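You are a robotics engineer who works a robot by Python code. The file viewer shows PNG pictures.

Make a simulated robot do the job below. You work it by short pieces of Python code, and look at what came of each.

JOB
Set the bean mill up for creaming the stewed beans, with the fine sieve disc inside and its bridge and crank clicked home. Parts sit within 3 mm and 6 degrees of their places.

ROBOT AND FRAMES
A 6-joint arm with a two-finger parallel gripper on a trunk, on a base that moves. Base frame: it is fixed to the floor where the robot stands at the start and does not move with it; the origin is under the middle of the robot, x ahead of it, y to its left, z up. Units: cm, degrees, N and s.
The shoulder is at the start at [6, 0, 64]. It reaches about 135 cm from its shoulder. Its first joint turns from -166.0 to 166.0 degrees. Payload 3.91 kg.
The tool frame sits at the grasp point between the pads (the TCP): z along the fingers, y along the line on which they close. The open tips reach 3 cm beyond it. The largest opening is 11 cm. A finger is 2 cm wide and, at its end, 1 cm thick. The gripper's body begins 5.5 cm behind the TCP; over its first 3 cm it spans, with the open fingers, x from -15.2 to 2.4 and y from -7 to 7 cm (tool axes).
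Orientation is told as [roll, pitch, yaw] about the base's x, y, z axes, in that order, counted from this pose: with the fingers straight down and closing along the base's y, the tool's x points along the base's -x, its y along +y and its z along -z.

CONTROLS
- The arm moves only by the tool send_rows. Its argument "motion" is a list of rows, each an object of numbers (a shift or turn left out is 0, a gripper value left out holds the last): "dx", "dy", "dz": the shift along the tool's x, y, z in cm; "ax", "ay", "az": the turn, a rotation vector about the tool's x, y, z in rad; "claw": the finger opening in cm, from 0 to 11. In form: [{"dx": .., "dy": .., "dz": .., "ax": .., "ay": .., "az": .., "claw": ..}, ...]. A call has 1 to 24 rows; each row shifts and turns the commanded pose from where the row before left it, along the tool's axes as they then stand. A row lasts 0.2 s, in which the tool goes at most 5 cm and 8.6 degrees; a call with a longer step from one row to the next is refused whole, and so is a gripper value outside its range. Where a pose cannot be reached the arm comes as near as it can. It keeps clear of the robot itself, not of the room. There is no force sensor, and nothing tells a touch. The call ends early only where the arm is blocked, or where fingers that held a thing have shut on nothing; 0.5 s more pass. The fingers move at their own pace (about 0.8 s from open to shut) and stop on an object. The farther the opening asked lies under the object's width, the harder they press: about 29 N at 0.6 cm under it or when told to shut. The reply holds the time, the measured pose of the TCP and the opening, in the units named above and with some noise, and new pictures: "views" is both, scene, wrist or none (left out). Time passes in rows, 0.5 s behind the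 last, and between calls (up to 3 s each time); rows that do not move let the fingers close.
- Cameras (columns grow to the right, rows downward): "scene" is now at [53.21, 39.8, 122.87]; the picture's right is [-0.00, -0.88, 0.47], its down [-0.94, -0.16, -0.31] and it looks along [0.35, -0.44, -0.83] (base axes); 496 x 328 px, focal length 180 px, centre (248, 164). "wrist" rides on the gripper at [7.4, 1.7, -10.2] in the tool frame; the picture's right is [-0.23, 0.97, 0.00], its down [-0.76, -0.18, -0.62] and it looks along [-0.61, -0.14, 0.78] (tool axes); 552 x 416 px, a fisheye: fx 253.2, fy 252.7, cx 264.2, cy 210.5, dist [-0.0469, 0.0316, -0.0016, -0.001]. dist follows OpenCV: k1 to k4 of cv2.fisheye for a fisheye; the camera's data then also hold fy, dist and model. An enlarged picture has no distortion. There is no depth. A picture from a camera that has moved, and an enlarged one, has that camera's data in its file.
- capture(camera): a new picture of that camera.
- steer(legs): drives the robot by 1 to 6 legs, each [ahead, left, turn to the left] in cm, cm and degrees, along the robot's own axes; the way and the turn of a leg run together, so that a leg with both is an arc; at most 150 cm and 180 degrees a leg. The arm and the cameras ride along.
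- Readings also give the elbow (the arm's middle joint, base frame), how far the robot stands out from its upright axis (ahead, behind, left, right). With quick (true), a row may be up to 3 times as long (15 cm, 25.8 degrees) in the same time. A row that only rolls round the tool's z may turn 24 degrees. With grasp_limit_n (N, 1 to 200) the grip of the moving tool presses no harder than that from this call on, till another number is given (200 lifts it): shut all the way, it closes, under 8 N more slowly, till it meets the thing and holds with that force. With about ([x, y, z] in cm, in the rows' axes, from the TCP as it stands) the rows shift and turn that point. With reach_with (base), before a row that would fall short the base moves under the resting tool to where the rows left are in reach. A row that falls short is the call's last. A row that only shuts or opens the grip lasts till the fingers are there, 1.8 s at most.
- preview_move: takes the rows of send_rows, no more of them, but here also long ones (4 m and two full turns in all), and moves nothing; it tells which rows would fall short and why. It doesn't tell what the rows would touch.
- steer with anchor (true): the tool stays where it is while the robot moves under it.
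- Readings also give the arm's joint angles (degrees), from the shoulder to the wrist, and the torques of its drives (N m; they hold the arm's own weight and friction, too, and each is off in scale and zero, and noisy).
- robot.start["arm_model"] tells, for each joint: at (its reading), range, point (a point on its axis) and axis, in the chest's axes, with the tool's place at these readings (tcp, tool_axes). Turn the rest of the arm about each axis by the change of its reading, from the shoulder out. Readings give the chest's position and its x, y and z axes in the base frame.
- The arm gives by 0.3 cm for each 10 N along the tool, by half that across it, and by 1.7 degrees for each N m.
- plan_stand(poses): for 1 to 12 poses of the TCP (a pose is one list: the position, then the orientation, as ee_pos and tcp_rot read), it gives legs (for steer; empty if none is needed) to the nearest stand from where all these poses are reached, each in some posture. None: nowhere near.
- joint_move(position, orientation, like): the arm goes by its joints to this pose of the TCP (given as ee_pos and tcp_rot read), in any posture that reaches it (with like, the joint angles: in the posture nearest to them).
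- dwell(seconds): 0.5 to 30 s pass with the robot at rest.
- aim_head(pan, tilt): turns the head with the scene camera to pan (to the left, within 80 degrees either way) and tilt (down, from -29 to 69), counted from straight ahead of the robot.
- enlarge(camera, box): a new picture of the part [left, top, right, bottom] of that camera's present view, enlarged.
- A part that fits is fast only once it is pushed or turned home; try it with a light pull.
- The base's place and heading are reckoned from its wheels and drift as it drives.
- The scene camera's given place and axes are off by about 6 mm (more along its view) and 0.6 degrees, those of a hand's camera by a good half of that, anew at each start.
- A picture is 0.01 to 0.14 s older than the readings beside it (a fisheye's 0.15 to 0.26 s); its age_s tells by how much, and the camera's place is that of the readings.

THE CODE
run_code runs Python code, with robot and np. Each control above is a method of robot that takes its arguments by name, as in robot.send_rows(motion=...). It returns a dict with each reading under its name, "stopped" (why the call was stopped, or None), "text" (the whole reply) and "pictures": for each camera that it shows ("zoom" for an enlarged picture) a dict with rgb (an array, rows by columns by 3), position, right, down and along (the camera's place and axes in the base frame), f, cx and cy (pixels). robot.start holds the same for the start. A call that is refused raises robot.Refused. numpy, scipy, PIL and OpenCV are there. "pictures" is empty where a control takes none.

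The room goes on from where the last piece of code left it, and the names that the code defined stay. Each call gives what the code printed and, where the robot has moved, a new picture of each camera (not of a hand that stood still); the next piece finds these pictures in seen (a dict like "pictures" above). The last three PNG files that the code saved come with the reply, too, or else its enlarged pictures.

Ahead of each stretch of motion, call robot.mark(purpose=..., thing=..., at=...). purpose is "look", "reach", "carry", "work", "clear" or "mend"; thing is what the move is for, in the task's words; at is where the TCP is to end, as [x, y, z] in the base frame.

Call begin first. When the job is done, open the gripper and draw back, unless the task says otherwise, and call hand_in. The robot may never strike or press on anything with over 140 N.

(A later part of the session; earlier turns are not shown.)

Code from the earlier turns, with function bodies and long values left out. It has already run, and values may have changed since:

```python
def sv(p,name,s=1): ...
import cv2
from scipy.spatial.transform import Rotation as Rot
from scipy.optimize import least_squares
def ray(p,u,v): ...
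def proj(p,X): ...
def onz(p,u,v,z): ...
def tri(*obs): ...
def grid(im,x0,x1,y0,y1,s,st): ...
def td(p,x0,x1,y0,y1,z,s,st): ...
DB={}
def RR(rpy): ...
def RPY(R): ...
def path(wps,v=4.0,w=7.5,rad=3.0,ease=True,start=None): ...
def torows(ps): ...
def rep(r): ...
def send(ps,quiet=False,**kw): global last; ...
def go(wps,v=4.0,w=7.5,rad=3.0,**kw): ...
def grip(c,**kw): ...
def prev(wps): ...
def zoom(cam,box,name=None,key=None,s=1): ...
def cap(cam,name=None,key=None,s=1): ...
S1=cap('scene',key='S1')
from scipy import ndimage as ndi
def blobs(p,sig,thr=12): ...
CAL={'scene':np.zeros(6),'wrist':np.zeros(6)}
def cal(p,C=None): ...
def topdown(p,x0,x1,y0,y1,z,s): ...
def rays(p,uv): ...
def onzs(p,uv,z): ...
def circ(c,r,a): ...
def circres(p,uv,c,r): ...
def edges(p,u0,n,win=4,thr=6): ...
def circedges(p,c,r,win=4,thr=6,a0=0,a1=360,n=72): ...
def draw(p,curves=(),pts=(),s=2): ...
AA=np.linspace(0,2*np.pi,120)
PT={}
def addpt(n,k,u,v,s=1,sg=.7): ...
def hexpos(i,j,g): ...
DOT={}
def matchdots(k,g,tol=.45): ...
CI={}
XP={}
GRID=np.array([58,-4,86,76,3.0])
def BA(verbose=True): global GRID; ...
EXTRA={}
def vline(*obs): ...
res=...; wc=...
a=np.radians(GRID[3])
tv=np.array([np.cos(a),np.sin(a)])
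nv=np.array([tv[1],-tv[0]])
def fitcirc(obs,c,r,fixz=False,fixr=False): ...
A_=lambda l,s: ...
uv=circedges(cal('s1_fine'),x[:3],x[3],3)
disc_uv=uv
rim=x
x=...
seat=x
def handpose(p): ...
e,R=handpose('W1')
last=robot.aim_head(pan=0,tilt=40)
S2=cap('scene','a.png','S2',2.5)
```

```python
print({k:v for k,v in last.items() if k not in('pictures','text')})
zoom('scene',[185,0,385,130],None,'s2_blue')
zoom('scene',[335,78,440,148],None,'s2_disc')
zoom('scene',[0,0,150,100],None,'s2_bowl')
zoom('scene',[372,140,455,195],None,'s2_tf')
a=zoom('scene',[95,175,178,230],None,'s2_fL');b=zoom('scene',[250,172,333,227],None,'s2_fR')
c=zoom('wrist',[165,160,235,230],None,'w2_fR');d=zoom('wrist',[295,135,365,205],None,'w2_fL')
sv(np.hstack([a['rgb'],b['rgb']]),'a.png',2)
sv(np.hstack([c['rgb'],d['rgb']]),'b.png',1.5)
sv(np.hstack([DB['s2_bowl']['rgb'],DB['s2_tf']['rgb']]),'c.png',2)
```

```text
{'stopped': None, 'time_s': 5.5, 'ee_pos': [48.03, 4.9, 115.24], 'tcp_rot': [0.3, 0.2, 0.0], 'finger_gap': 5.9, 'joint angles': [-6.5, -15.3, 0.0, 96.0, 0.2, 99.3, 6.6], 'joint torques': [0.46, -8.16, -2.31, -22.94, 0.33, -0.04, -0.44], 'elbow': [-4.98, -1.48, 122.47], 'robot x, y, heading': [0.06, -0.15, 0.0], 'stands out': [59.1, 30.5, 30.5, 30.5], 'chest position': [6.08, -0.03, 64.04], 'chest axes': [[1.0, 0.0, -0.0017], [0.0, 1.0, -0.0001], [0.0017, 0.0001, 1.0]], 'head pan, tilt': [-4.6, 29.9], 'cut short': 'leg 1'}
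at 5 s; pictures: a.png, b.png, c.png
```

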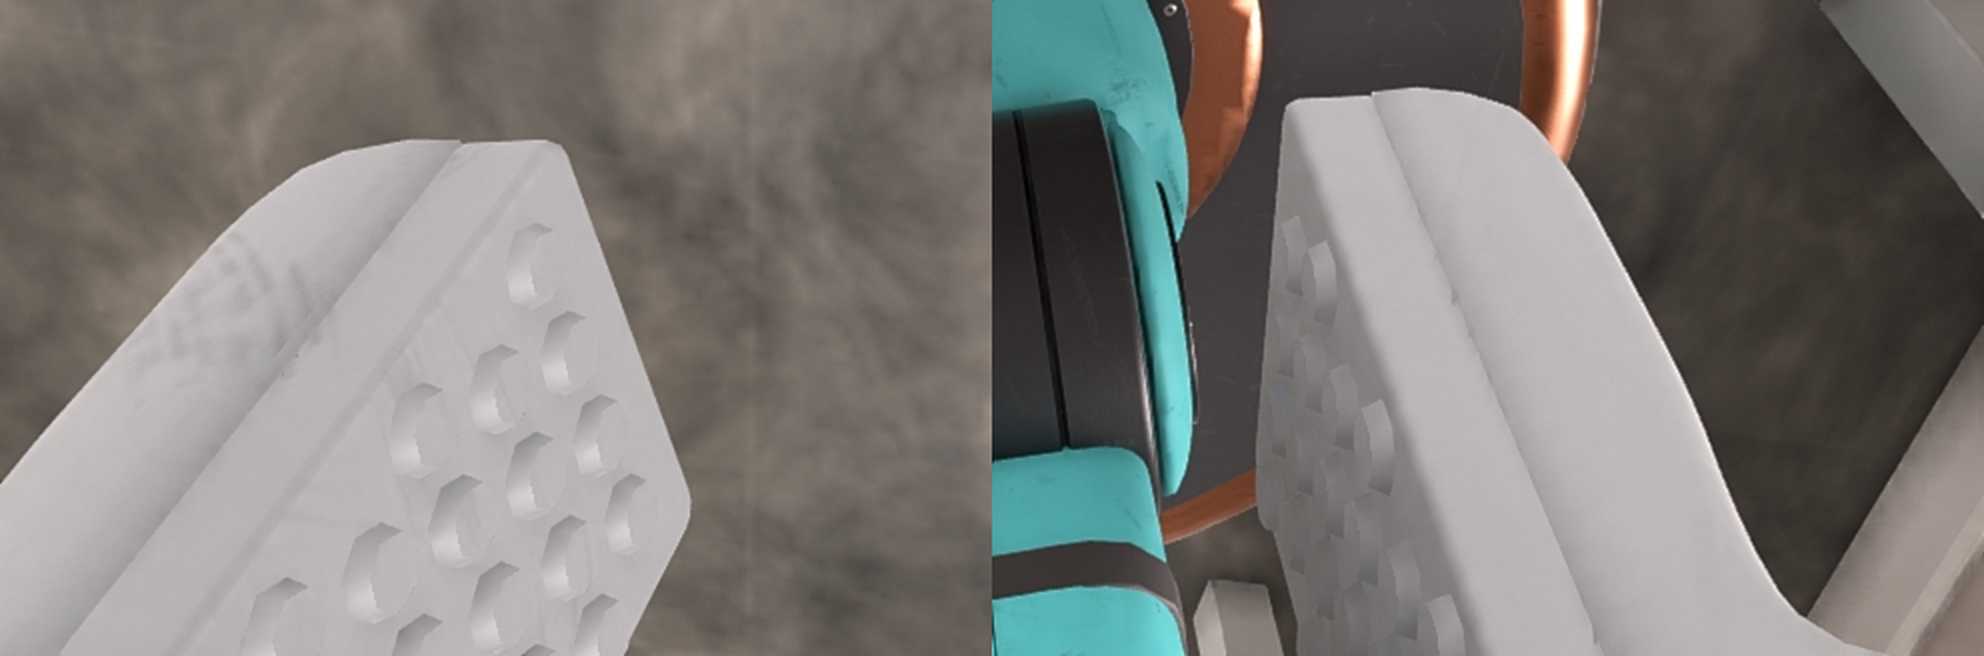

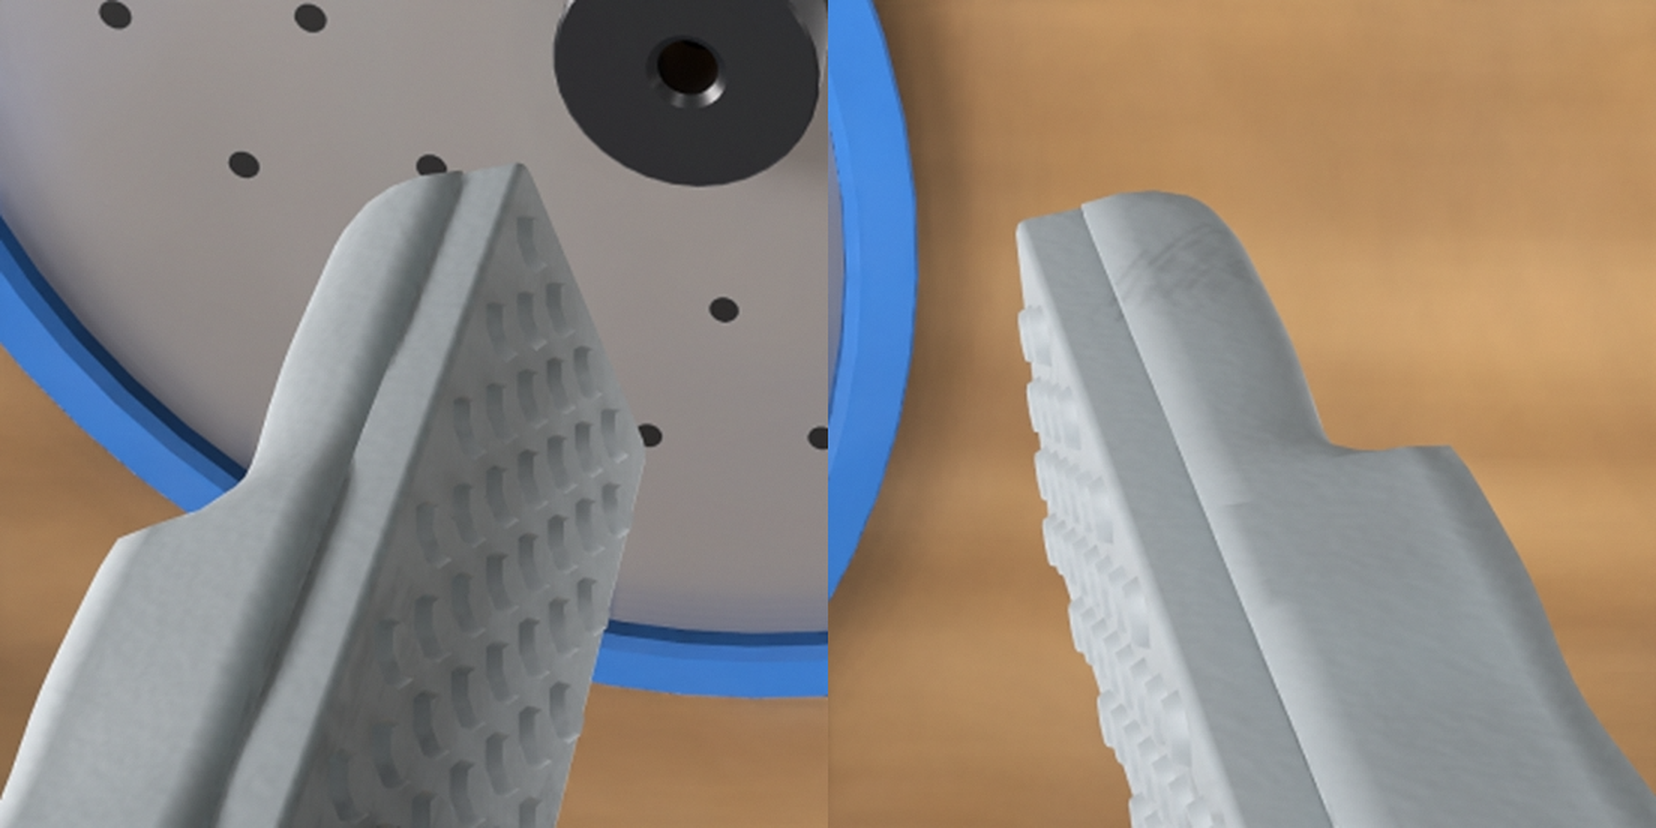

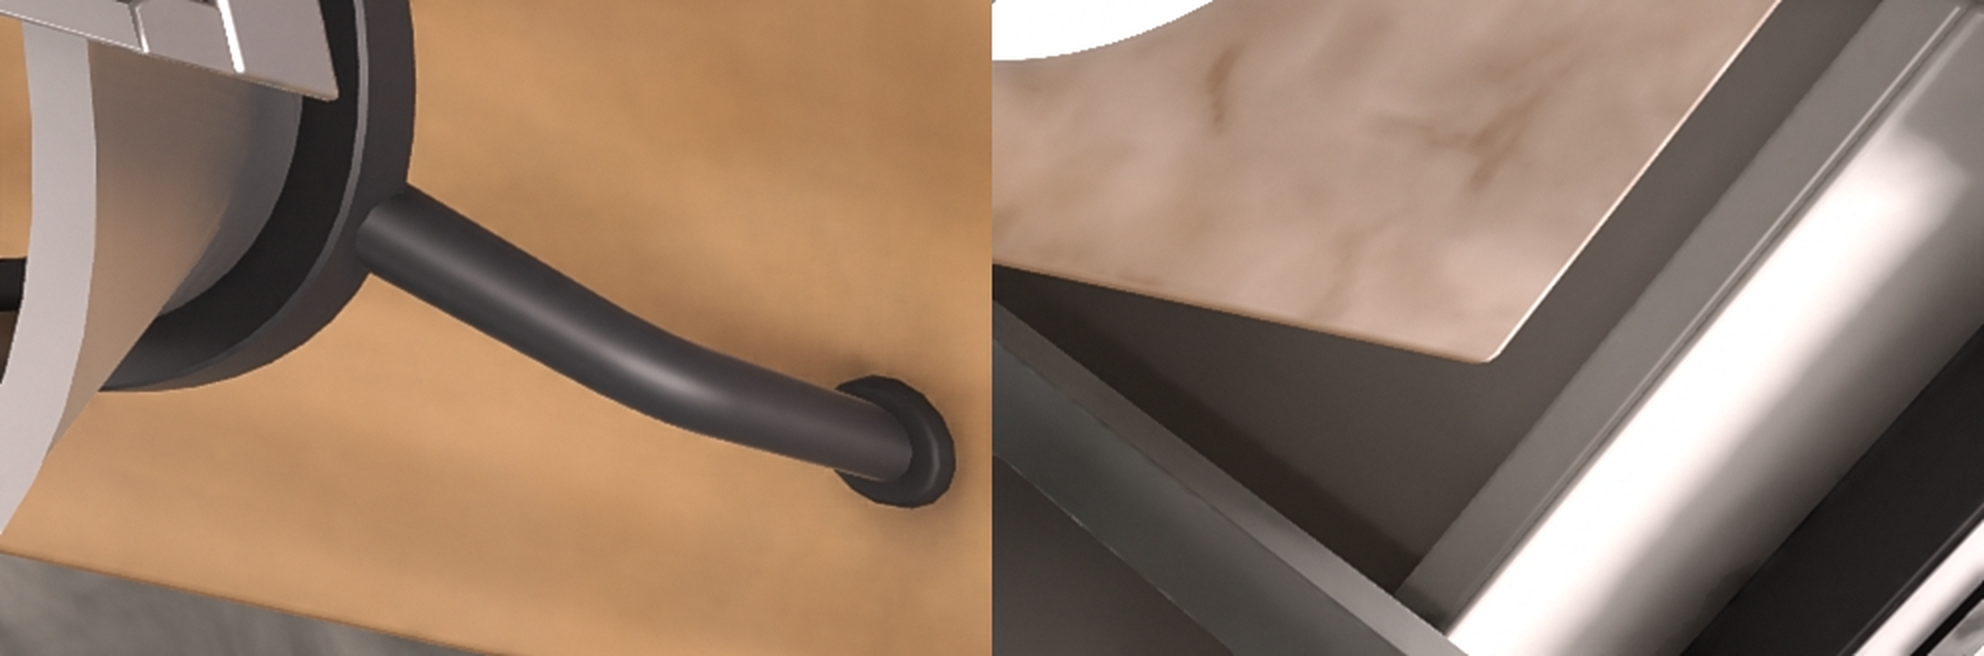

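```python
def axes(p):
    A=np.c_[p['right'],p['down'],p['along']];U,_,Vt=np.linalg.svd(A);return U@Vt
Ms=[RR(DB[k]['rot']).T@axes(DB[k]) for k in ('W0','W1')]
MW=Rot.from_matrix(Ms).mean().as_matrix();TW=np.array([7.4,1.72,-10.2]);print(np.round(MW,4).tolist())
def hand(p):
    p=DB[p] if isinstance(p,str) else p
    M,T=(MW,TW) if p['cam']=='wrist' else (MS,TS)
    R=axes(p)@M.T;return p['position']-R@T,R
e,R=hand('W2');MS=R.T@axes(S2);TS=R.T@(S2['position']-e);print(e,RPY(R),TS,hand('W0')[0],RPY(hand('W0')[1]))
FO=[('s2_fL',563/2,142/2,-1,1),('s2_fL',695/2,512/2,1,1),('s2_fR',294/2,100/2,-1,-1),('s2_fR',263/2,510/2,1,-1),('w2_fR',522/1.5,162/1.5,1,-1),('w2_fR',646/1.5,445/1.5,-1,-1),('w2_fL',188/1.5,224/1.5,1,1)]
def fing(C,h=3.01,w=1.0,z=3.0):
    e,R=hand('W2')
    return np.concatenate([(proj(cal(k,C),e+R@[sx*w,sy*h,z])[0]-[u,v])/3 for k,u,v,sx,sy in FO])
p=DB['s2_blue'];p['dots']=blobs(p,2.5,10);matchdots('s2_blue',GRID,.8)
addpt('tf','s2_tf',500,364,2,1)
# coarse disc hub hole as a feature
sv(np.hstack([DB['s2_disc']['rgb'],DB['s0_disc']['rgb']]),'a.png',2)
for k in ['s2_disc','s0_disc','w1_disc','w0_right']:
    c=np.array([44.15,-24.7,86.4]);pp=cal(k)
    uv=circedges(pp,c,6.05,9);x,e_=fitcirc({k:uv},c,6.05,fixz=True);uv=circedges(pp,x[:3],x[3],2.5);x,e_=fitcirc({k:uv},c,6.05,fixz=True);print(k,x,e_,len(uv))
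    CI.setdefault('coarse',dict(c=c,r=6.05,obs={}))['obs'][k]=uv[::3]
ims=[]
for nm,x0,ks in [('rim',rim,['s0_bowl','w1_bowl','w0_bowl','s2_bowl']),('seat',seat,['s0_ring','w1_bowl','w0_bowl'])]:
    CI[nm]=dict(c=x0[:3],r=x0[3],obs={})
    for k in ks:
        uv=circedges(cal(k),x0[:3],x0[3],2.5 if k!='s2_bowl' else 8,8)
        if k=='w0_bowl' and nm=='rim': uv=uv[(uv[:,0]>130)&(uv[:,1]<395)]
        if k=='w0_bowl' and nm=='seat': uv=uv[(uv[:,1]>290+(uv[:,0]-115)*.25)]
        if k=='w1_bowl' and nm=='rim': uv=uv[(uv[:,1]<385)|(uv[:,0]>215)]
        if k=='w1_bowl' and nm=='seat': uv=uv[(uv[:,1]>300-(uv[:,0]-62)*.8)]
        CI[nm]['obs'][k]=uv
        ims.append(cv2.resize(draw(cal(k),pts=uv,s=1),(496,400)))
sv(np.vstack([np.hstack(ims[:4]),np.hstack(ims[4:]+[ims[0]*0])]),'b.png')
BA()
print(fing(CAL)*3)
EXTRA['fing']=fing
BA()
print(fing(CAL)*3)
```

```text
[[-0.2274, -0.7612, -0.6073], [0.9738, -0.1772, -0.1426], [0.001, -0.6238, 0.7816]]
[ 47.98   4.9  115.04] [ 0.34  0.19 -0.02] [-5.92 -0.75 -3.57] [ 39.09  43.61 117.  ] [-0.04 -0.08  0.02]
s2_blue 15
s2_disc [ 44.61 -24.98  86.4    6.05] 0.10144051064786663 62
s0_disc [ 44.31 -24.76  86.4    6.03] 0.09433804692669014 72
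w1_disc [ 44.29 -24.76  86.4    6.03] 0.2593138110064686 72
w0_right [ 44.39 -24.89  86.4    6.04] 0.1145227335600251 72
scene [ 0.26  0.34 -0.43  0.42 -0.53  0.14] +- [0.33 0.39 0.29 0.17 0.07 0.08]
wrist [ 0.35 -0.08  0.49  0.06  0.27  0.01] +- [0.33 0.22 0.43 0.06 0.03 0.02]
scene0 [ 0.4   0.03 -0.5   0.31 -0.45  0.17] +- [0.32 0.24 0.43 0.07 0.03 0.04]
grid [57.884, -3.781, 86.578, 75.737, 3.001]
blade [ 54.4  -35.66  90.27] [0.29 0.34 0.39]
rtop [ 59.3  -34.63  97.5 ] [0.29 0.35 0.38]
tc [ 72.79 -47.71  85.87] [0.32 0.49 0.45]
tf [ 31.62 -36.72  86.29] [0.3  0.39 0.43]
earL1 [ 65.92  38.41 104.27] [0.29 0.34 0.38]
earL2 [ 62.53  39.3  104.22] [0.29 0.34 0.38]
earR1 [ 57.05  17.7  104.18] [0.29 0.34 0.38]
coarse [ 44.51 -24.47  86.38   6.01] [0.29 0.33 0.38 0.01]
rim [ 61.33  27.42 103.35  10.7 ] [0.29 0.34 0.38 0.01]
seat [61.31 27.45 95.37  6.12] [0.29 0.34 0.38 0.01]
{('prior', 'scene'): 0.76, ('prior', 'wrist'): 0.91, ('prior', 'scene0'): 0.68, ('dots', 's1_blue'): 0.6, ('dots', 'w1_blue'): 1.05, ('dots', 's0_earR'): 0.3, ('dots', 'w0_right'): 0.68, ('dots', 'S0'): 0.19, ('dots', 's2_blue'): 0.17, ('blade', 's0_rotor'): 0.54, ('blade', 's1_rotor'): 2.82, ('blade', 'w0_right'): 1.49, ('blade', 'w1_rotor'): 2.7, ('rtop', 's0_rotor'): 0.1, ('rtop', 's1_rotor'): 2.94, ('rtop', 'w0_right'): 0.58, ('rtop', 'w1_rotor'): 2.73, ('tc', 's1_tc'): 0.7, ('tc', 'w0_right'): 0.24, ('tc', 'w1_corner'): 1.36, ('tc', 'S0'): 0.13, ('tf', 'w1_corner2'): 0.16, ('tf', 'S0'): 0.63, ('tf', 's2_tf'): 0.11, ('earL1', 's0_earL'): 0.05, ('earL1', 'w1_bowl'): 0.16, ('earL2', 's0_earL'): 0.07, ('earL2', 'w1_bowl'): 0.23, ('earR1', 's0_earR'): 0.05, ('earR1', 'w1_bowl'): 0.12, ('coarse', 's2_disc'): 0.27, ('coarse', 's0_disc'): 0.23, ('coarse', 'w1_disc'): 0.44, ('coarse', 'w0_right'): 0.55, ('rim',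 's0_bowl'): 0.5, ('rim', 'w1_bowl'): 0.34, ('rim', 'w0_bowl'): 0.22, ('rim', 's2_bowl'): 0.23, ('seat', 's0_ring'): 0.36, ('seat', 'w1_bowl'): 0.55, ('seat', 'w0_bowl'): 0.21}
[ 53.94 -20.45  50.43 -16.36  31.29 -18.28  29.02 -37.76 -32.75 -15.   -28.91  -4.36 -42.16 -15.87]
scene [ 0.55  0.2  -0.19  0.31 -0.55  0.1 ] +- [0.02 0.03 0.03 0.11 0.04 0.06]
wrist [ 0.06 -0.23  0.68  0.06  0.28  0.01] +- [0.02 0.03 0.04 0.06 0.03 0.02]
scene0 [ 0.54  0.21 -0.19  0.31 -0.45  0.17] +- [0.03 0.04 0.05 0.07 0.03 0.04]
grid [57.824, -4.065, 86.334, 75.744, 3.001]
blade [ 54.34 -35.94  90.02] [0.04 0.08 0.08]
rtop [ 59.24 -34.91  97.25] [0.04 0.09 0.07]
tc [ 72.73 -47.99  85.62] [0.15 0.36 0.24]
tf [ 31.57 -37.02  86.05] [0.1  0.21 0.19]
earL1 [ 65.86  38.13 104.03] [0.05 0.03 0.06]
earL2 [ 62.46  39.01 103.98] [0.04 0.03 0.06]
earR1 [ 56.99  17.41 103.94] [0.04 0.05 0.06]
coarse [ 44.45 -24.76  86.13   6.01] [0.04 0.04 0.06 0.01]
rim [ 61.27  27.13 103.11  10.69] [0.04 0.02 0.04 0.01]
seat [61.25 27.17 95.14  6.12] [0.04 0.02 0.05 0.01]
{('prior', 'scene'): 0.8, ('prior', 'wrist'): 0.97, ('prior', 'scene0'): 0.76, ('dots', 's1_blue'): 0.6, ('dots', 'w1_blue'): 1.05, ('dots', 's0_earR'): 0.3, ('dots', 'w0_right'): 0.69, ('dots', 'S0'): 0.19, ('dots', 's2_blue'): 0.18, ('blade', 's0_rotor'): 0.52, ('blade', 's1_rotor'): 2.84, ('blade', 'w0_right'): 1.53, ('blade', 'w1_rotor'): 2.65, ('rtop', 's0_rotor'): 0.09, ('rtop', 's1_rotor'): 2.98, ('rtop', 'w0_right'): 0.57, ('rtop', 'w1_rotor'): 2.68, ('tc', 's1_tc'): 0.71, ('tc', 'w0_right'): 0.25, ('tc', 'w1_corner'): 1.36, ('tc', 'S0'): 0.13, ('tf', 'w1_corner2'): 0.04, ('tf', 'S0'): 0.66, ('tf', 's2_tf'): 0.12, ('earL1', 's0_earL'): 0.05, ('earL1', 'w1_bowl'): 0.16, ('earL2', 's0_earL'): 0.07, ('earL2', 'w1_bowl'): 0.22, ('earR1', 's0_earR'):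 0.05, ('earR1', 'w1_bowl'): 0.11, ('coarse', 's2_disc'): 0.3, ('coarse', 's0_disc'): 0.23, ('coarse', 'w1_disc'): 0.45, ('coarse', 'w0_right'): 0.57, ('rim', 's0_bowl'): 0.5, ('rim', 'w1_bowl'): 0.35, ('rim', 'w0_bowl'): 0.23, ('rim', 's2_bowl'): 0.47, ('seat', 's0_ring'): 0.36, ('seat', 'w1_bowl'): 0.55, ('seat', 'w0_bowl'): 0.21, ('extra', 'fing'): 1.94}
[ -1.42  -0.67   2.79   5.81  -0.26   0.06   0.16 -17.01  -1.41  -0.69   1.02  11.3    0.47  -3.42]
at 5 s; pictures: a.png, b.png
```

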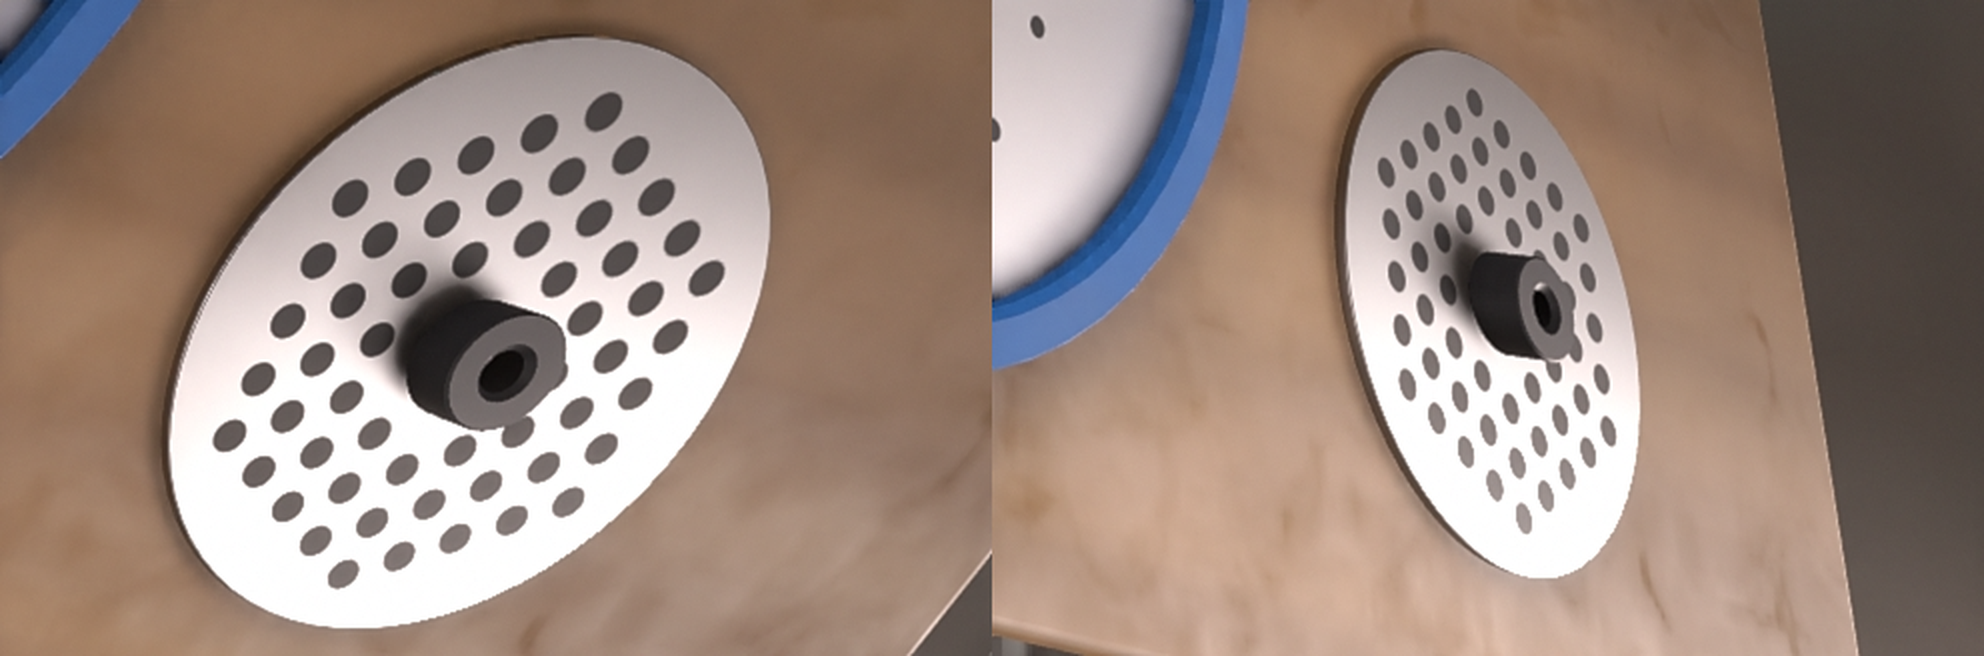

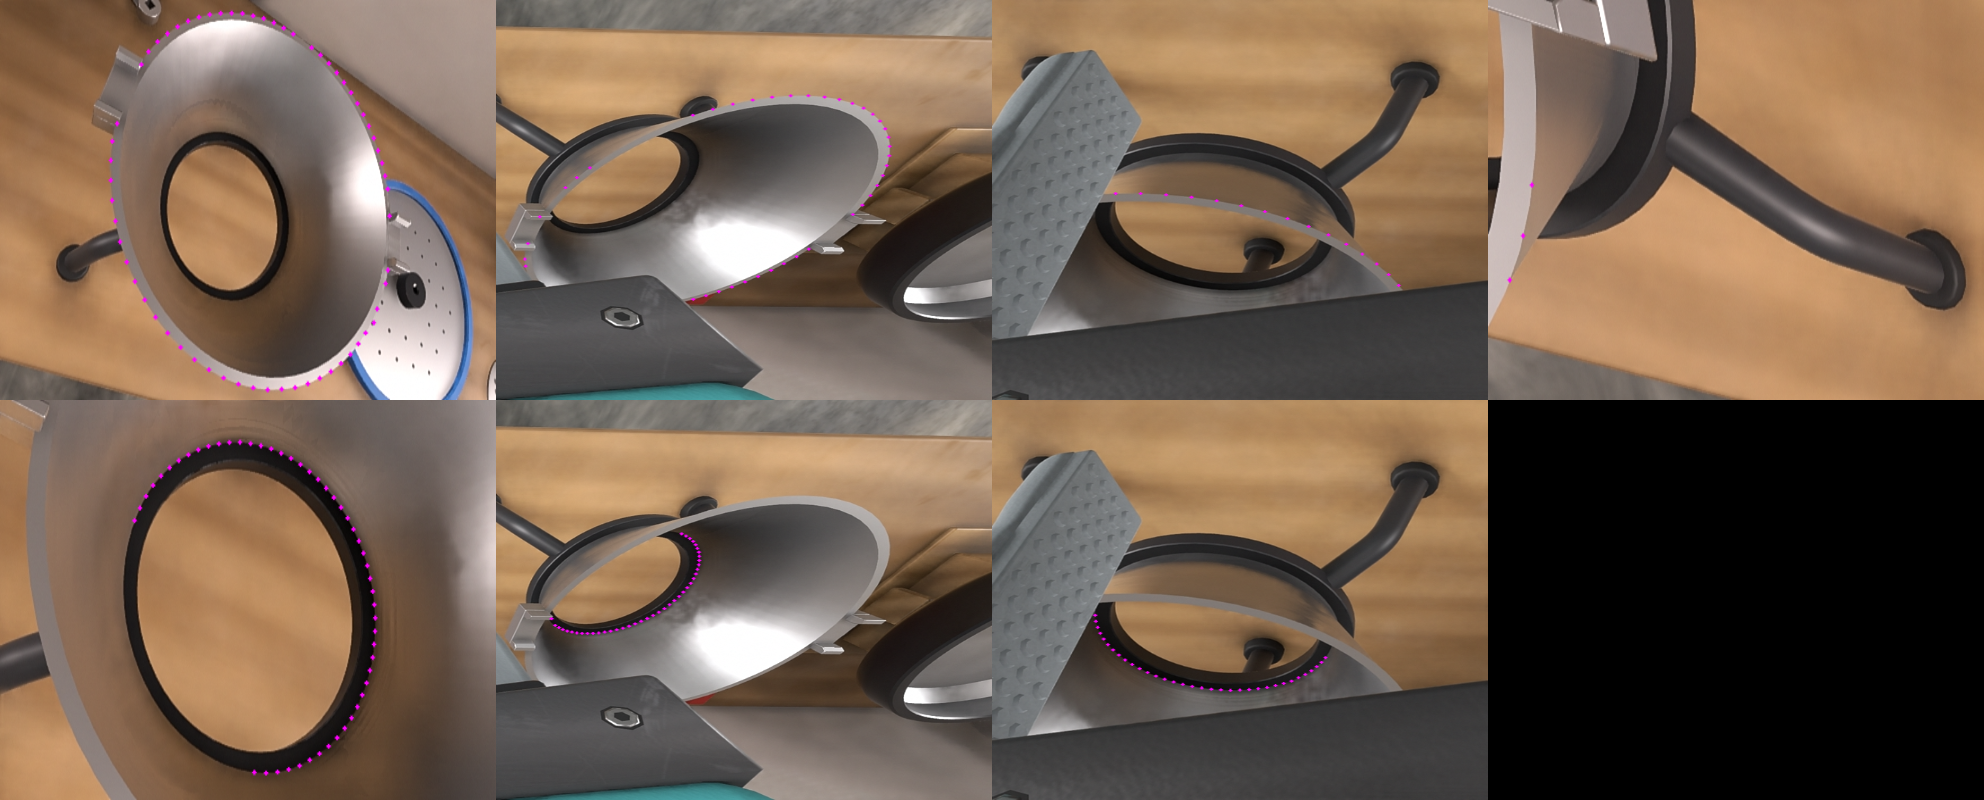

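```python
for k,p in DB.items():
    if p['cam']=='scene0': p['cam']='scene'
CAL={'scene':np.r_[CAL['scene'],0],'wrist':np.r_[CAL['wrist'],0]}
ST={}  # per-stand pose error
def stand(k): 
    import re
    s=int(re.match(r'[sSwW](\d+)',k).group(1));return 1 if s==2 else s
def cal(p,C=None,S=None):
    st=None
    if isinstance(p,str): st=(S or ST).get(stand(p));p=DB[p]
    c=(C or CAL)[p['cam']];A=axes(p)
    B=A@Rot.from_rotvec(np.radians(c[3:6])).as_matrix();pos=p['position']+A@c[:3]
    if st is not None:
        Q=Rot.from_rotvec(np.radians(st[3:])).as_matrix();B=Q@B;pos=p['ee']+Q@(pos-p['ee'])+st[:3]
    q=dict(p);q['position']=pos;q['right'],q['down'],q['along']=B.T
    q['f']=p['f']*(1+c[6]/100)
    if 'fy' in p: q['fy']=p['fy']*(1+c[6]/100)
    return q
FG=np.array([3.01,.9])
def fing(C,S,fg):
    e,R=hand('W2')
    return np.concatenate([(proj(cal(DB[k],C),e+R@[sx*fg[1],sy*fg[0],3.0])[0]-[u,v])/(3 if k!='s2_fR' or sx<0 else 15) for k,u,v,sx,sy in FO])
def BA(verbose=True,sp=(.04,.04)):
    global GRID,FG
    names=list(PT);cn=list(CI)
    for n in names:
        if n not in XP: XP[n]=tri(*[(cal(k),u,v) for k,u,v,_ in PT[n]])[0]
    cams=list(CAL)
    keys=set(DOT)|{o[0] for n in names for o in PT[n]}|{k for n in cn for k in CI[n]['obs']}
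    sts=sorted({stand(k) for k in keys})
    nc=14+6*len(sts)+2
    x0=np.concatenate([CAL[c] for c in cams]+[ST.get(s,np.zeros(6)) for s in sts]+[FG,GRID]+[XP[n] for n in names]+[np.r_[CI[n]['c'],CI[n]['r']] for n in cn])
    def f(x,det=False):
        C={c:x[7*i:7*i+7] for i,c in enumerate(cams)};S={s:x[14+6*i:20+6*i] for i,s in enumerate(sts)};P={k:cal(k,C,S) for k in keys};g=x[nc:nc+5];R={}
        for c in cams: R['prior',c]=C[c]/(np.array([.25,.25,.45,.3,.3,.3,.5]) if c=='wrist' else np.array([.4,.4,.7,.5,.5,.5,.5]))
        for s in sts: R['st',s]=S[s]/np.repeat(sp,3)
        a=np.radians(g[3])
        for k,D in DOT.items():
            G=np.c_[g[0]+g[4]*(D[:,0]*np.cos(a)+D[:,1]*np.cos(a+np.pi/3)),g[1]+g[4]*(D[:,0]*np.sin(a)+D[:,1]*np.sin(a+np.pi/3)),np.full(len(D),g[2])]
            R['dots',k]=(proj(P[k],G)-D[:,2:]).ravel()/.7
        o=nc+5
        for n in names:
            for k,u,v,sg in PT[n]: R[n,k]=(proj(P[k],x[o:o+3])[0]-[u,v])/sg
            o+=3
        for n in cn:
            for k,uv in CI[n]['obs'].items(): R[n,k]=circres(P[k],uv,x[o:o+3],x[o+3])/1.0
            o+=4
        R['fing']=fing(C,S,x[nc-2:nc])
        return R if det else np.concatenate(list(R.values()))
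    s=least_squares(f,x0,loss='soft_l1',max_nfev=40);x=s.x
    sd=np.sqrt(np.diag(np.linalg.pinv(s.jac.T@s.jac)))
    for i,c in enumerate(cams): CAL[c]=x[7*i:7*i+7];print(c,CAL[c],'+-',sd[7*i:7*i+7])
    for i,s_ in enumerate(sts): ST[s_]=x[14+6*i:20+6*i];print('stand',s_,ST[s_])
    FG=x[nc-2:nc];GRID=x[nc:nc+5];o=nc+5;print('grid',np.round(GRID,3).tolist(),'finger',FG)
    for n in names: XP[n]=x[o:o+3];print(n,XP[n],sd[o:o+3]);o+=3
    for n in cn: CI[n]['c']=x[o:o+3];CI[n]['r']=x[o+3];print(n,x[o:o+4],sd[o:o+4]);o+=4
    if verbose: print({k:round(float(np.sqrt(np.mean(v**2))),2) for k,v in f(x,True).items() if np.sqrt(np.mean(v**2))>.6})
BA()
x,e=fitcirc({'s1_fine':disc_uv},[81,16,CI['coarse']['c'][2]],6,fixz=True);print('disc',x,e);disc=x
print(fitcirc({'s1_fine':disc_uv},[81,16,86],6.01,fixr=True))
AM=robot.start['arm_model']
def fk(q):
    pts=np.array(AM['point']+[AM['tcp']],float);ax=np.array(AM['axis'],float);T=np.array(AM['tool_axes'],float).T
    for i in range(7):
        if np.linalg.norm(ax[i])<.5: continue
        Q=Rot.from_rotvec(ax[i]/np.linalg.norm(ax[i])*np.radians(q[i]-AM['at'][i])).as_matrix()
        pts[i+1:]=(pts[i+1:]-pts[i])@Q.T+pts[i];ax[i+1:]=ax[i+1:]@Q.T;T=Q@T
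    Cx=np.array(last['chest axes']).T
    return pts@Cx.T+last['chest position'],ax@Cx.T,Cx@T
def ik(p,R):
    q0=np.array(last['joint angles'],float)
    def f(q):
        P,_,T=fk(q);return np.r_[P[-1]-p,30*Rot.from_matrix(T.T@R).as_rotvec(),q[2]]
    return least_squares(f,q0).x
q=ik([81.2,16.3,89.3],RR([0,0,-104]));print(q,fk(q)[0])
prev([([72,9,112],[0,0,-90]),([81.2,16.3,104],[0,0,-104.3]),([81.2,16.3,89.3],[0,0,-104.3])])
```

```text
scene [ 0.51  0.24 -0.17  0.47 -0.38  0.06 -0.06] +- [0.02 0.02 0.05 0.08 0.06 0.02 0.18]
wrist [ 0.08 -0.2   0.6   0.05  0.23 -0.11  0.33] +- [0.02 0.02 0.08 0.06 0.05 0.03 0.22]
stand 0 [-0.02 -0.02 -0.04  0.02  0.   -0.05]
stand 1 [ 0.02  0.02  0.04 -0.04 -0.01  0.02]
grid [57.909, -4.12, 86.376, 75.851, 3.001] finger [3.01 0.96]
blade [ 54.48 -36.08  90.06] [0.08 0.13 0.1 ]
rtop [ 59.37 -35.02  97.3 ] [0.07 0.13 0.09]
tc [ 72.98 -48.27  85.57] [0.18 0.44 0.26]
tf [ 31.63 -37.36  85.99] [0.12 0.25 0.2 ]
earL1 [ 65.83  38.1  104.01] [0.06 0.05 0.08]
earL2 [ 62.43  38.98 103.97] [0.05 0.05 0.08]
earR1 [ 57.    17.42 103.96] [0.05 0.06 0.07]
coarse [ 44.57 -24.95  86.1    6.03] [0.07 0.1  0.09 0.01]
rim [ 61.26  27.11 103.11  10.68] [0.04 0.04 0.06 0.02]
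seat [61.27 27.13 95.12  6.12] [0.05 0.04 0.07 0.01]
{('prior', 'scene'): 0.71, ('prior', 'wrist'): 0.72, ('st', 0): 0.7, ('st', 1): 0.69, ('dots', 's1_blue'): 0.64, ('dots', 'w1_blue'): 0.99, ('blade', 's1_rotor'): 2.99, ('blade', 'w0_right'): 1.1, ('blade', 'w1_rotor'): 1.66, ('rtop', 's1_rotor'): 3.24, ('rtop', 'w1_rotor'): 1.46, ('tc', 's1_tc'): 0.95, ('tc', 'w1_corner'): 1.18, ('tf', 'S0'): 0.76}
disc [81.28 16.39 86.1   6.08] 0.11956351896630946
(array([81.06, 16.22, 86.49,  6.01]), np.float64(0.11956351988060443))
[-12.36  18.19   0.    86.3   -0.07  75.54 116.38] [[  5.95  -0.1   49.1 ]
 [  5.95  -0.12  64.1 ]
 [ 11.37   1.04  81.  ]
 [ 28.31   4.71 118.99]
 [ 46.     8.59 119.09]
 [ 81.2   16.31 109.8 ]
 [ 81.2   16.3  102.8 ]
 [ 81.2   16.3   89.3 ]]
every row is in reach
at 5 s; pictures: scene, wrist
```

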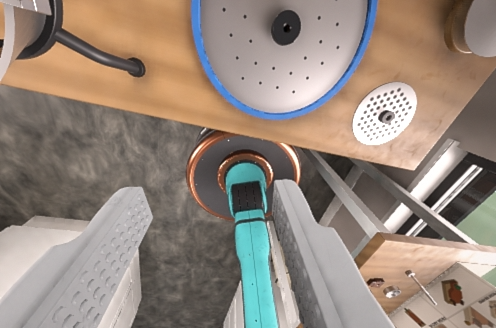

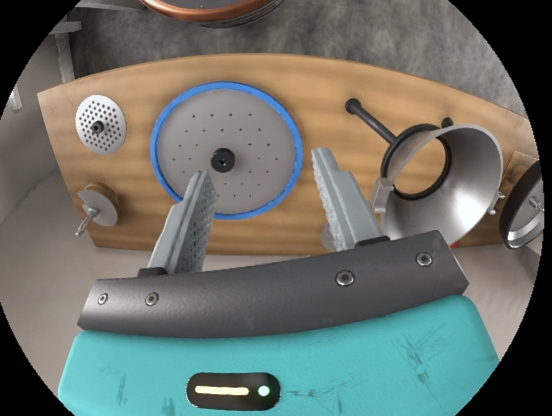

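```python
z=zoom('wrist',[0,200,552,416],'z1.png',None,1.5);print(z['f'],z['cx'],z['cy'])
e,R=hand('W2')
pw=dict(z);pw.update(f=128.7,cx=275.8,cy=275.8);pw=cal(pw)
for u,v in [(131,551),(400,551),(160,478),(368,490)]:
    o,d=ray(pw,u,v);o=R.T@(o-e);d=R.T@d;t=-(o[:2]@d[:2])/(d[:2]@d[:2]);X=o+t*d;print(X,np.linalg.norm(X[:2]))
P,_,_=fk(last['joint angles'])
z2=zoom('scene',[150,150,370,328])
sv(draw(cal(z2),[P[1]+np.outer(np.linspace(0,.7,10),P[3]-P[1])+[0,dy,0] for dy in(-5,0,5)]),'z2.png')
```

```text
128.7 275.8 275.8
[  1.99  -2.45 -11.03] 3.1576136081389024
[  0.5   2.9 -11.1] 2.9470129401652407
[  1.96  -2.44 -10.23] 3.13341669478802
[  0.35   2.64 -10.45] 2.6629722973928485
at 5 s; pictures: z1.png, z2.png
```

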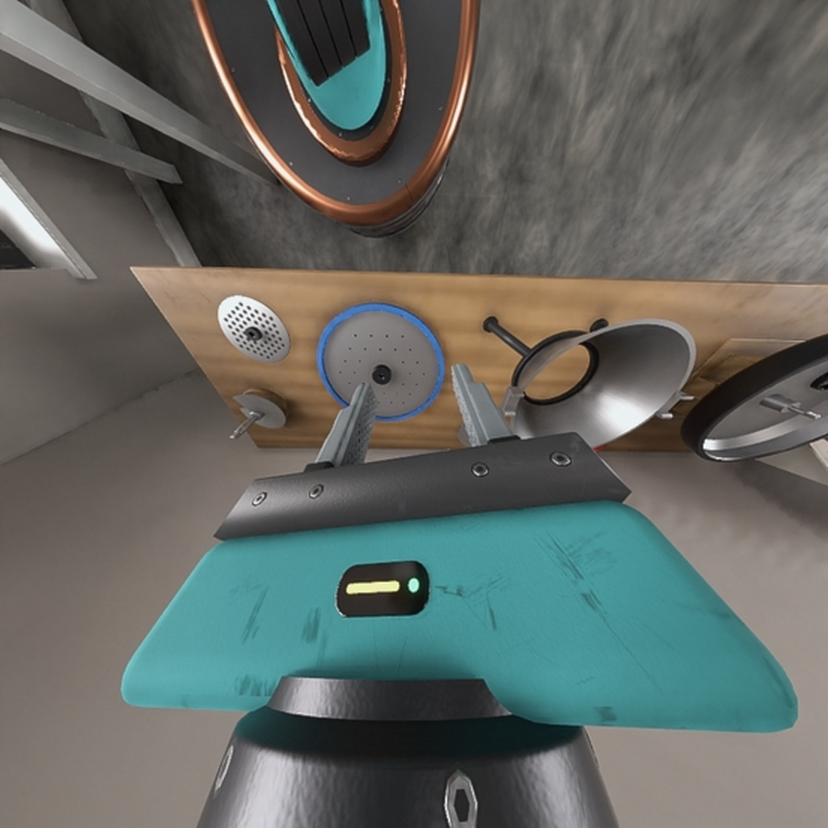

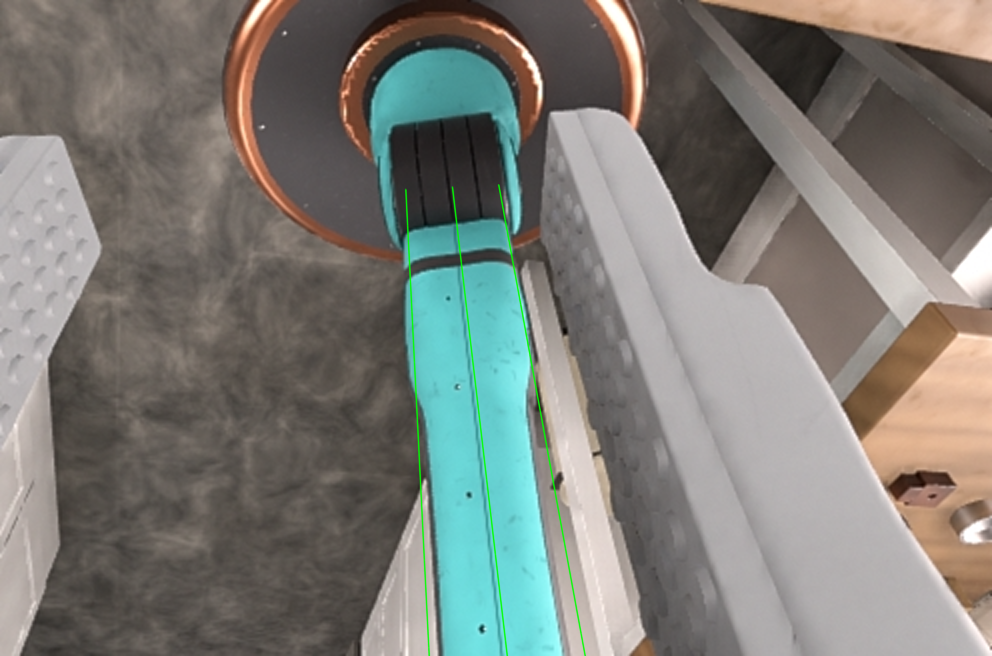

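```python
robot.mark(purpose='reach',thing='fine sieve disc',at=[81.2,16.3,89.4])
r=go([([73,9,111],[0,0,-92],4.6),([80.6,15.6,104],[0,0,-104.2],4.6),([81.2,16.3,95],[0,0,-104.2],4.6)],rad=5)
S3=cap('scene',None,'S3');W3=cap('wrist',None,'W3')
for k in('S3','W3'): e,R=hand(k);print(e,RPY(R))
print(r['head pan, tilt'],r['stands out'])
```

```text
t 10.8 ee [81.06, 16.28, 95.18] rot [-0.2, 0.1, -104.1] gap 4.73 | cmd [81.2 16.3 95. ] [   0.     0.  -104.2] | stopped None
   q [-12.2, 16.8, 0.0, 81.5, 0.1, 81.5, 116.3] tau [0.12, -42.83, -3.39, -23.76, 0.23, 0.09, -0.45]
[81.14 16.3  95.13] [   0.07    0.19 -104.09]
[81.22 16.32 95.17] [  -0.01    0.11 -104.05]
[-4.6, 29.9] [87.2, 30.5, 30.5, 30.5]
at 11 s; pictures: scene, wrist
```

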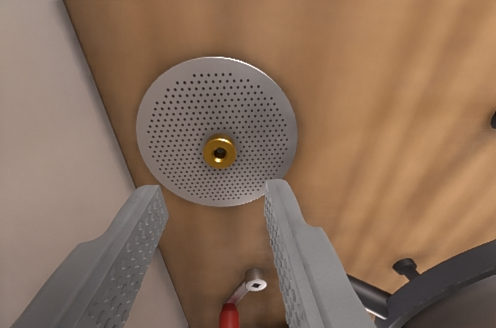

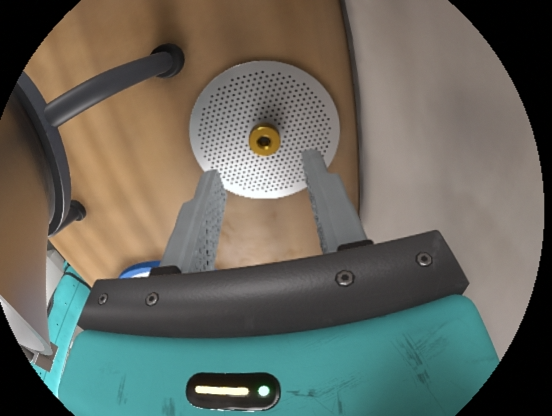

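```python
zoom('scene',[100,50,342,210],None,'s3_disc');zoom('scene',[179,124,262,179],None,'s3_hub')
zoom('wrist',[185,50,345,210],None,'w3_disc');zoom('wrist',[234,110,294,170],None,'w3_hub')
zoom('scene',[195,262,294,328],None,'s3_crank')
# rigid hand model: one pose per stand
SP={}
def setstand(s,ks,kw):
    hs=[hand(ks),hand(kw),(DB[kw]['ee'],RR(DB[kw]['rot']))]
    SP[s]=(np.average([h[0] for h in hs],axis=0,weights=[1,1,.5]),Rot.from_matrix([h[1] for h in hs]).mean(weights=[1,1,.5]).as_matrix())
setstand(0,'S0','W0') if False else None
hs=[hand('W0'),(DB['W0']['ee'],RR(DB['W0']['rot']))];SP[0]=((2*hs[0][0]+hs[1][0])/3,hs[0][1])
setstand(1,'S2','W2');setstand(3,'S3','W3')
e,R=hand('W1');MNT={'wrist':(MW,TW),'scene':(MS,TS),'scene0':(R.T@axes(S1),R.T@(S1['position']-e))}
CAL['scene0']=CAL['scene'].copy();ST={}
def camname(p): return 'scene0' if p['cam']=='scene' and p['head'][1]<0 else p['cam']
def pose(s,S=None):
    e,R=SP[s];st=(ST if S is None else S).get(s,np.zeros(6))
    return e+st[:3],Rot.from_rotvec(np.radians(st[3:])).as_matrix()@R
def cal(k,C=None,S=None,tool=False):
    p=DB[k];n=camname(p);C=C or CAL;c=C[n];M,T=MNT[n]
    e,R=(np.zeros(3),np.eye(3)) if tool else pose(stand(k),S)
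    B=R@M@Rot.from_rotvec(np.radians(c[3:6])).as_matrix()
    q=dict(p);q['position']=e+R@(T+M@c[:3]);q['right'],q['down'],q['along']=B.T
    fs=1+C[p['cam']][6]/100
    q['f']=p['f']*fs
    if 'fy' in p: q['fy']=p['fy']*fs
    return q
def fing(C,S,fg):
    return np.concatenate([(proj(cal(k,C,tool=True),[sx*fg[1],sy*fg[0],3.0])[0]-[u,v])/(3 if k!='s2_fR' or sx<0 else 15) for k,u,v,sx,sy in FO])
def BA(verbose=True,sp=(.06,.08)):
    global GRID,FG
    names=[n for n in PT if len(PT[n])>1];cn=list(CI)
    for n in names:
        if n not in XP: XP[n]=tri(*[(cal(k),u,v) for k,u,v,_ in PT[n]])[0]
    cams=list(CAL);m=7*len(cams)
    keys=set(DOT)|{o[0] for n in names for o in PT[n]}|{k for n in cn for k in CI[n]['obs']}
    sts=sorted({stand(k) for k in keys})
    nc=m+6*len(sts)+2
    x0=np.concatenate([CAL[c] for c in cams]+[ST.get(s,np.zeros(6)) for s in sts]+[FG,GRID]+[XP[n] for n in names]+[np.r_[CI[n]['c'],CI[n]['r']] for n in cn])
    def f(x,det=False):
        C={c:x[7*i:7*i+7] for i,c in enumerate(cams)};S={s:x[m+6*i:m+6+6*i] for i,s in enumerate(sts)};P={k:cal(k,C,S) for k in keys};g=x[nc:nc+5];R={}
        for c in cams: R['prior',c]=C[c]/(np.array([.25,.25,.45,.3,.3,.3,.5]) if c=='wrist' else np.array([.4,.4,.7,.5,.5,.5,.5]))
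        R['same']=(C['scene']-C['scene0'])/.12
        for s in sts: R['st',s]=S[s]/np.repeat(sp,3)
        a=np.radians(g[3])
        for k,D in DOT.items():
            G=np.c_[g[0]+g[4]*(D[:,0]*np.cos(a)+D[:,1]*np.cos(a+np.pi/3)),g[1]+g[4]*(D[:,0]*np.sin(a)+D[:,1]*np.sin(a+np.pi/3)),np.full(len(D),g[2])]
            R['dots',k]=(proj(P[k],G)-D[:,2:]).ravel()/.7
        o=nc+5
        for n in names:
            for k,u,v,sg in PT[n]: R[n,k]=(proj(P[k],x[o:o+3])[0]-[u,v])/sg
            o+=3
        for n in cn:
            for k,uv in CI[n]['obs'].items(): R[n,k]=circres(P[k],uv,x[o:o+3],x[o+3])/1.0
            o+=4
        R['fing']=fing(C,S,x[nc-2:nc])
        return R if det else np.concatenate(list(R.values()))
    s=least_squares(f,x0,loss='soft_l1',max_nfev=25);x=s.x
    sd=np.sqrt(np.diag(np.linalg.pinv(s.jac.T@s.jac)))
    for i,c in enumerate(cams): CAL[c]=x[7*i:7*i+7];print(c,CAL[c],'+-',sd[7*i:7*i+7])
    for i,s_ in enumerate(sts): ST[s_]=x[m+6*i:m+6+6*i];print('stand',s_,ST[s_])
    FG=x[nc-2:nc];GRID=x[nc:nc+5];o=nc+5;print('grid',np.round(GRID,3).tolist(),'finger',FG)
    for n in names: XP[n]=x[o:o+3];print(n,XP[n],sd[o:o+3]);o+=3
    for n in cn: CI[n]['c']=x[o:o+3];CI[n]['r']=x[o+3];print(n,x[o:o+4],sd[o:o+4]);o+=4
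    if verbose: print({k:round(float(np.sqrt(np.mean(v**2))),2) for k,v in f(x,True).items() if np.sqrt(np.mean(v**2))>.6})
def autocirc(ks,c,r,wins=(10,4,2.5),thr=6,each=True,keep=None,**kw):
    obs={}
    for k in ks:
        x=np.r_[c,r]
        for w in wins:
            uv=circedges(cal(k),x[:3],x[3],w,thr,**kw)
            if keep: uv=uv[keep(k,uv)]
            x,e=fitcirc({k:uv},x[:3],x[3],fixz=True)
        uv=uv[abs(circres(cal(k),uv,x[:3],x[3]))<1.2];obs[k]=uv;print(k,x,round(e,2),len(uv))
    x,e=fitcirc(obs,c,r,fixz=len(ks)<2);print('all',x,e)
    return dict(c=x[:3],r=x[3],obs=obs)
CI['fine']=autocirc(['s3_disc','w3_disc','s1_fine'],disc[:3],6.03)
BA()
h=autocirc(['s3_hub','w3_hub'],CI['fine']['c']+[0,0,1.2],1.2,wins=(8,4,3))
sv(np.hstack([cv2.resize(draw(cal(k),[circ(h['c'],h['r'],AA),circ(np.r_[h['c'][:2],CI['fine']['c'][2]],h['r'],AA)],h['obs'][k]),None,fx=f_,fy=f_) for k,f_ in(('s3_hub',1),('w3_hub',656/1104))]),'a.png')
sv(DB['s3_crank'],'b.png',2)
print(pose(3)[0],RPY(pose(3)[1]))
```

```text
s3_disc [81.06 16.29 86.1   6.06] 0.12 68
w3_disc [81.27 16.2  86.1   6.05] 0.24 63
s1_fine [81.27 16.39 86.1   6.08] 0.13 72
all [81.19 16.29 86.23  6.04] 1.8380609565356896
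scene [ 0.34  0.24 -0.34  0.4  -0.02  0.25  0.8 ] +- [0.03 0.02 0.05 0.11 0.1  0.1  0.19]
wrist [-0.1  -0.18  0.63  0.03  0.35 -0.1  -0.17] +- [0.03 0.03 0.07 0.08 0.09 0.1  0.18]
scene0 [ 0.55  0.3  -0.35  0.35 -0.36  0.1   0.78] +- [0.05 0.04 0.08 0.09 0.09 0.1  0.23]
stand 0 [-0.02  0.   -0.    0.    0.02 -0.04]
stand 1 [ 0.01  0.01 -0.01 -0.08 -0.05  0.04]
stand 3 [ 0.01 -0.01  0.02  0.01 -0.08  0.  ]
grid [57.847, -4.198, 86.51, 75.865, 2.997] finger [3.15 0.95]
blade [ 54.42 -36.14  90.16] [0.11 0.12 0.12]
rtop [ 59.3  -35.03  97.44] [0.11 0.11 0.1 ]
tc [ 72.81 -48.1   85.8 ] [0.2  0.35 0.24]
tf [ 31.74 -37.09  86.43] [0.14 0.24 0.22]
earL1 [ 65.76  38.04 104.15] [0.07 0.06 0.09]
earL2 [ 62.38  38.92 104.1 ] [0.06 0.06 0.08]
earR1 [ 56.96  17.31 104.06] [0.06 0.06 0.08]
coarse [ 44.53 -25.02  86.25   6.03] [0.09 0.1  0.11 0.01]
rim [ 61.2   27.04 103.22  10.69] [0.05 0.05 0.07 0.02]
seat [61.2  27.05 95.28  6.11] [0.05 0.05 0.08 0.02]
fine [81.17 16.24 86.13  6.07] [0.06 0.06 0.07 0.02]
{('prior', 'scene'): 0.83, ('prior', 'wrist'): 0.77, ('prior', 'scene0'): 0.94, 'same': 1.37, ('dots', 'w1_blue'): 0.97, ('blade', 's0_rotor'): 0.75, ('blade', 'w0_right'): 1.23, ('tf', 'S0'): 0.94, ('coarse', 's2_disc'): 0.71, 'fing': 4.37}
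s3_hub [81.18 16.24 87.33  1.2 ] 0.19 64
w3_hub [81.17 16.25 87.33  1.2 ] 0.2 62
all [81.17 16.25 87.32  1.2 ] 0.27472838031616154
[81.17 16.29 95.17] [   0.06    0.17 -104.08]
at 11 s; pictures: a.png, b.png
```

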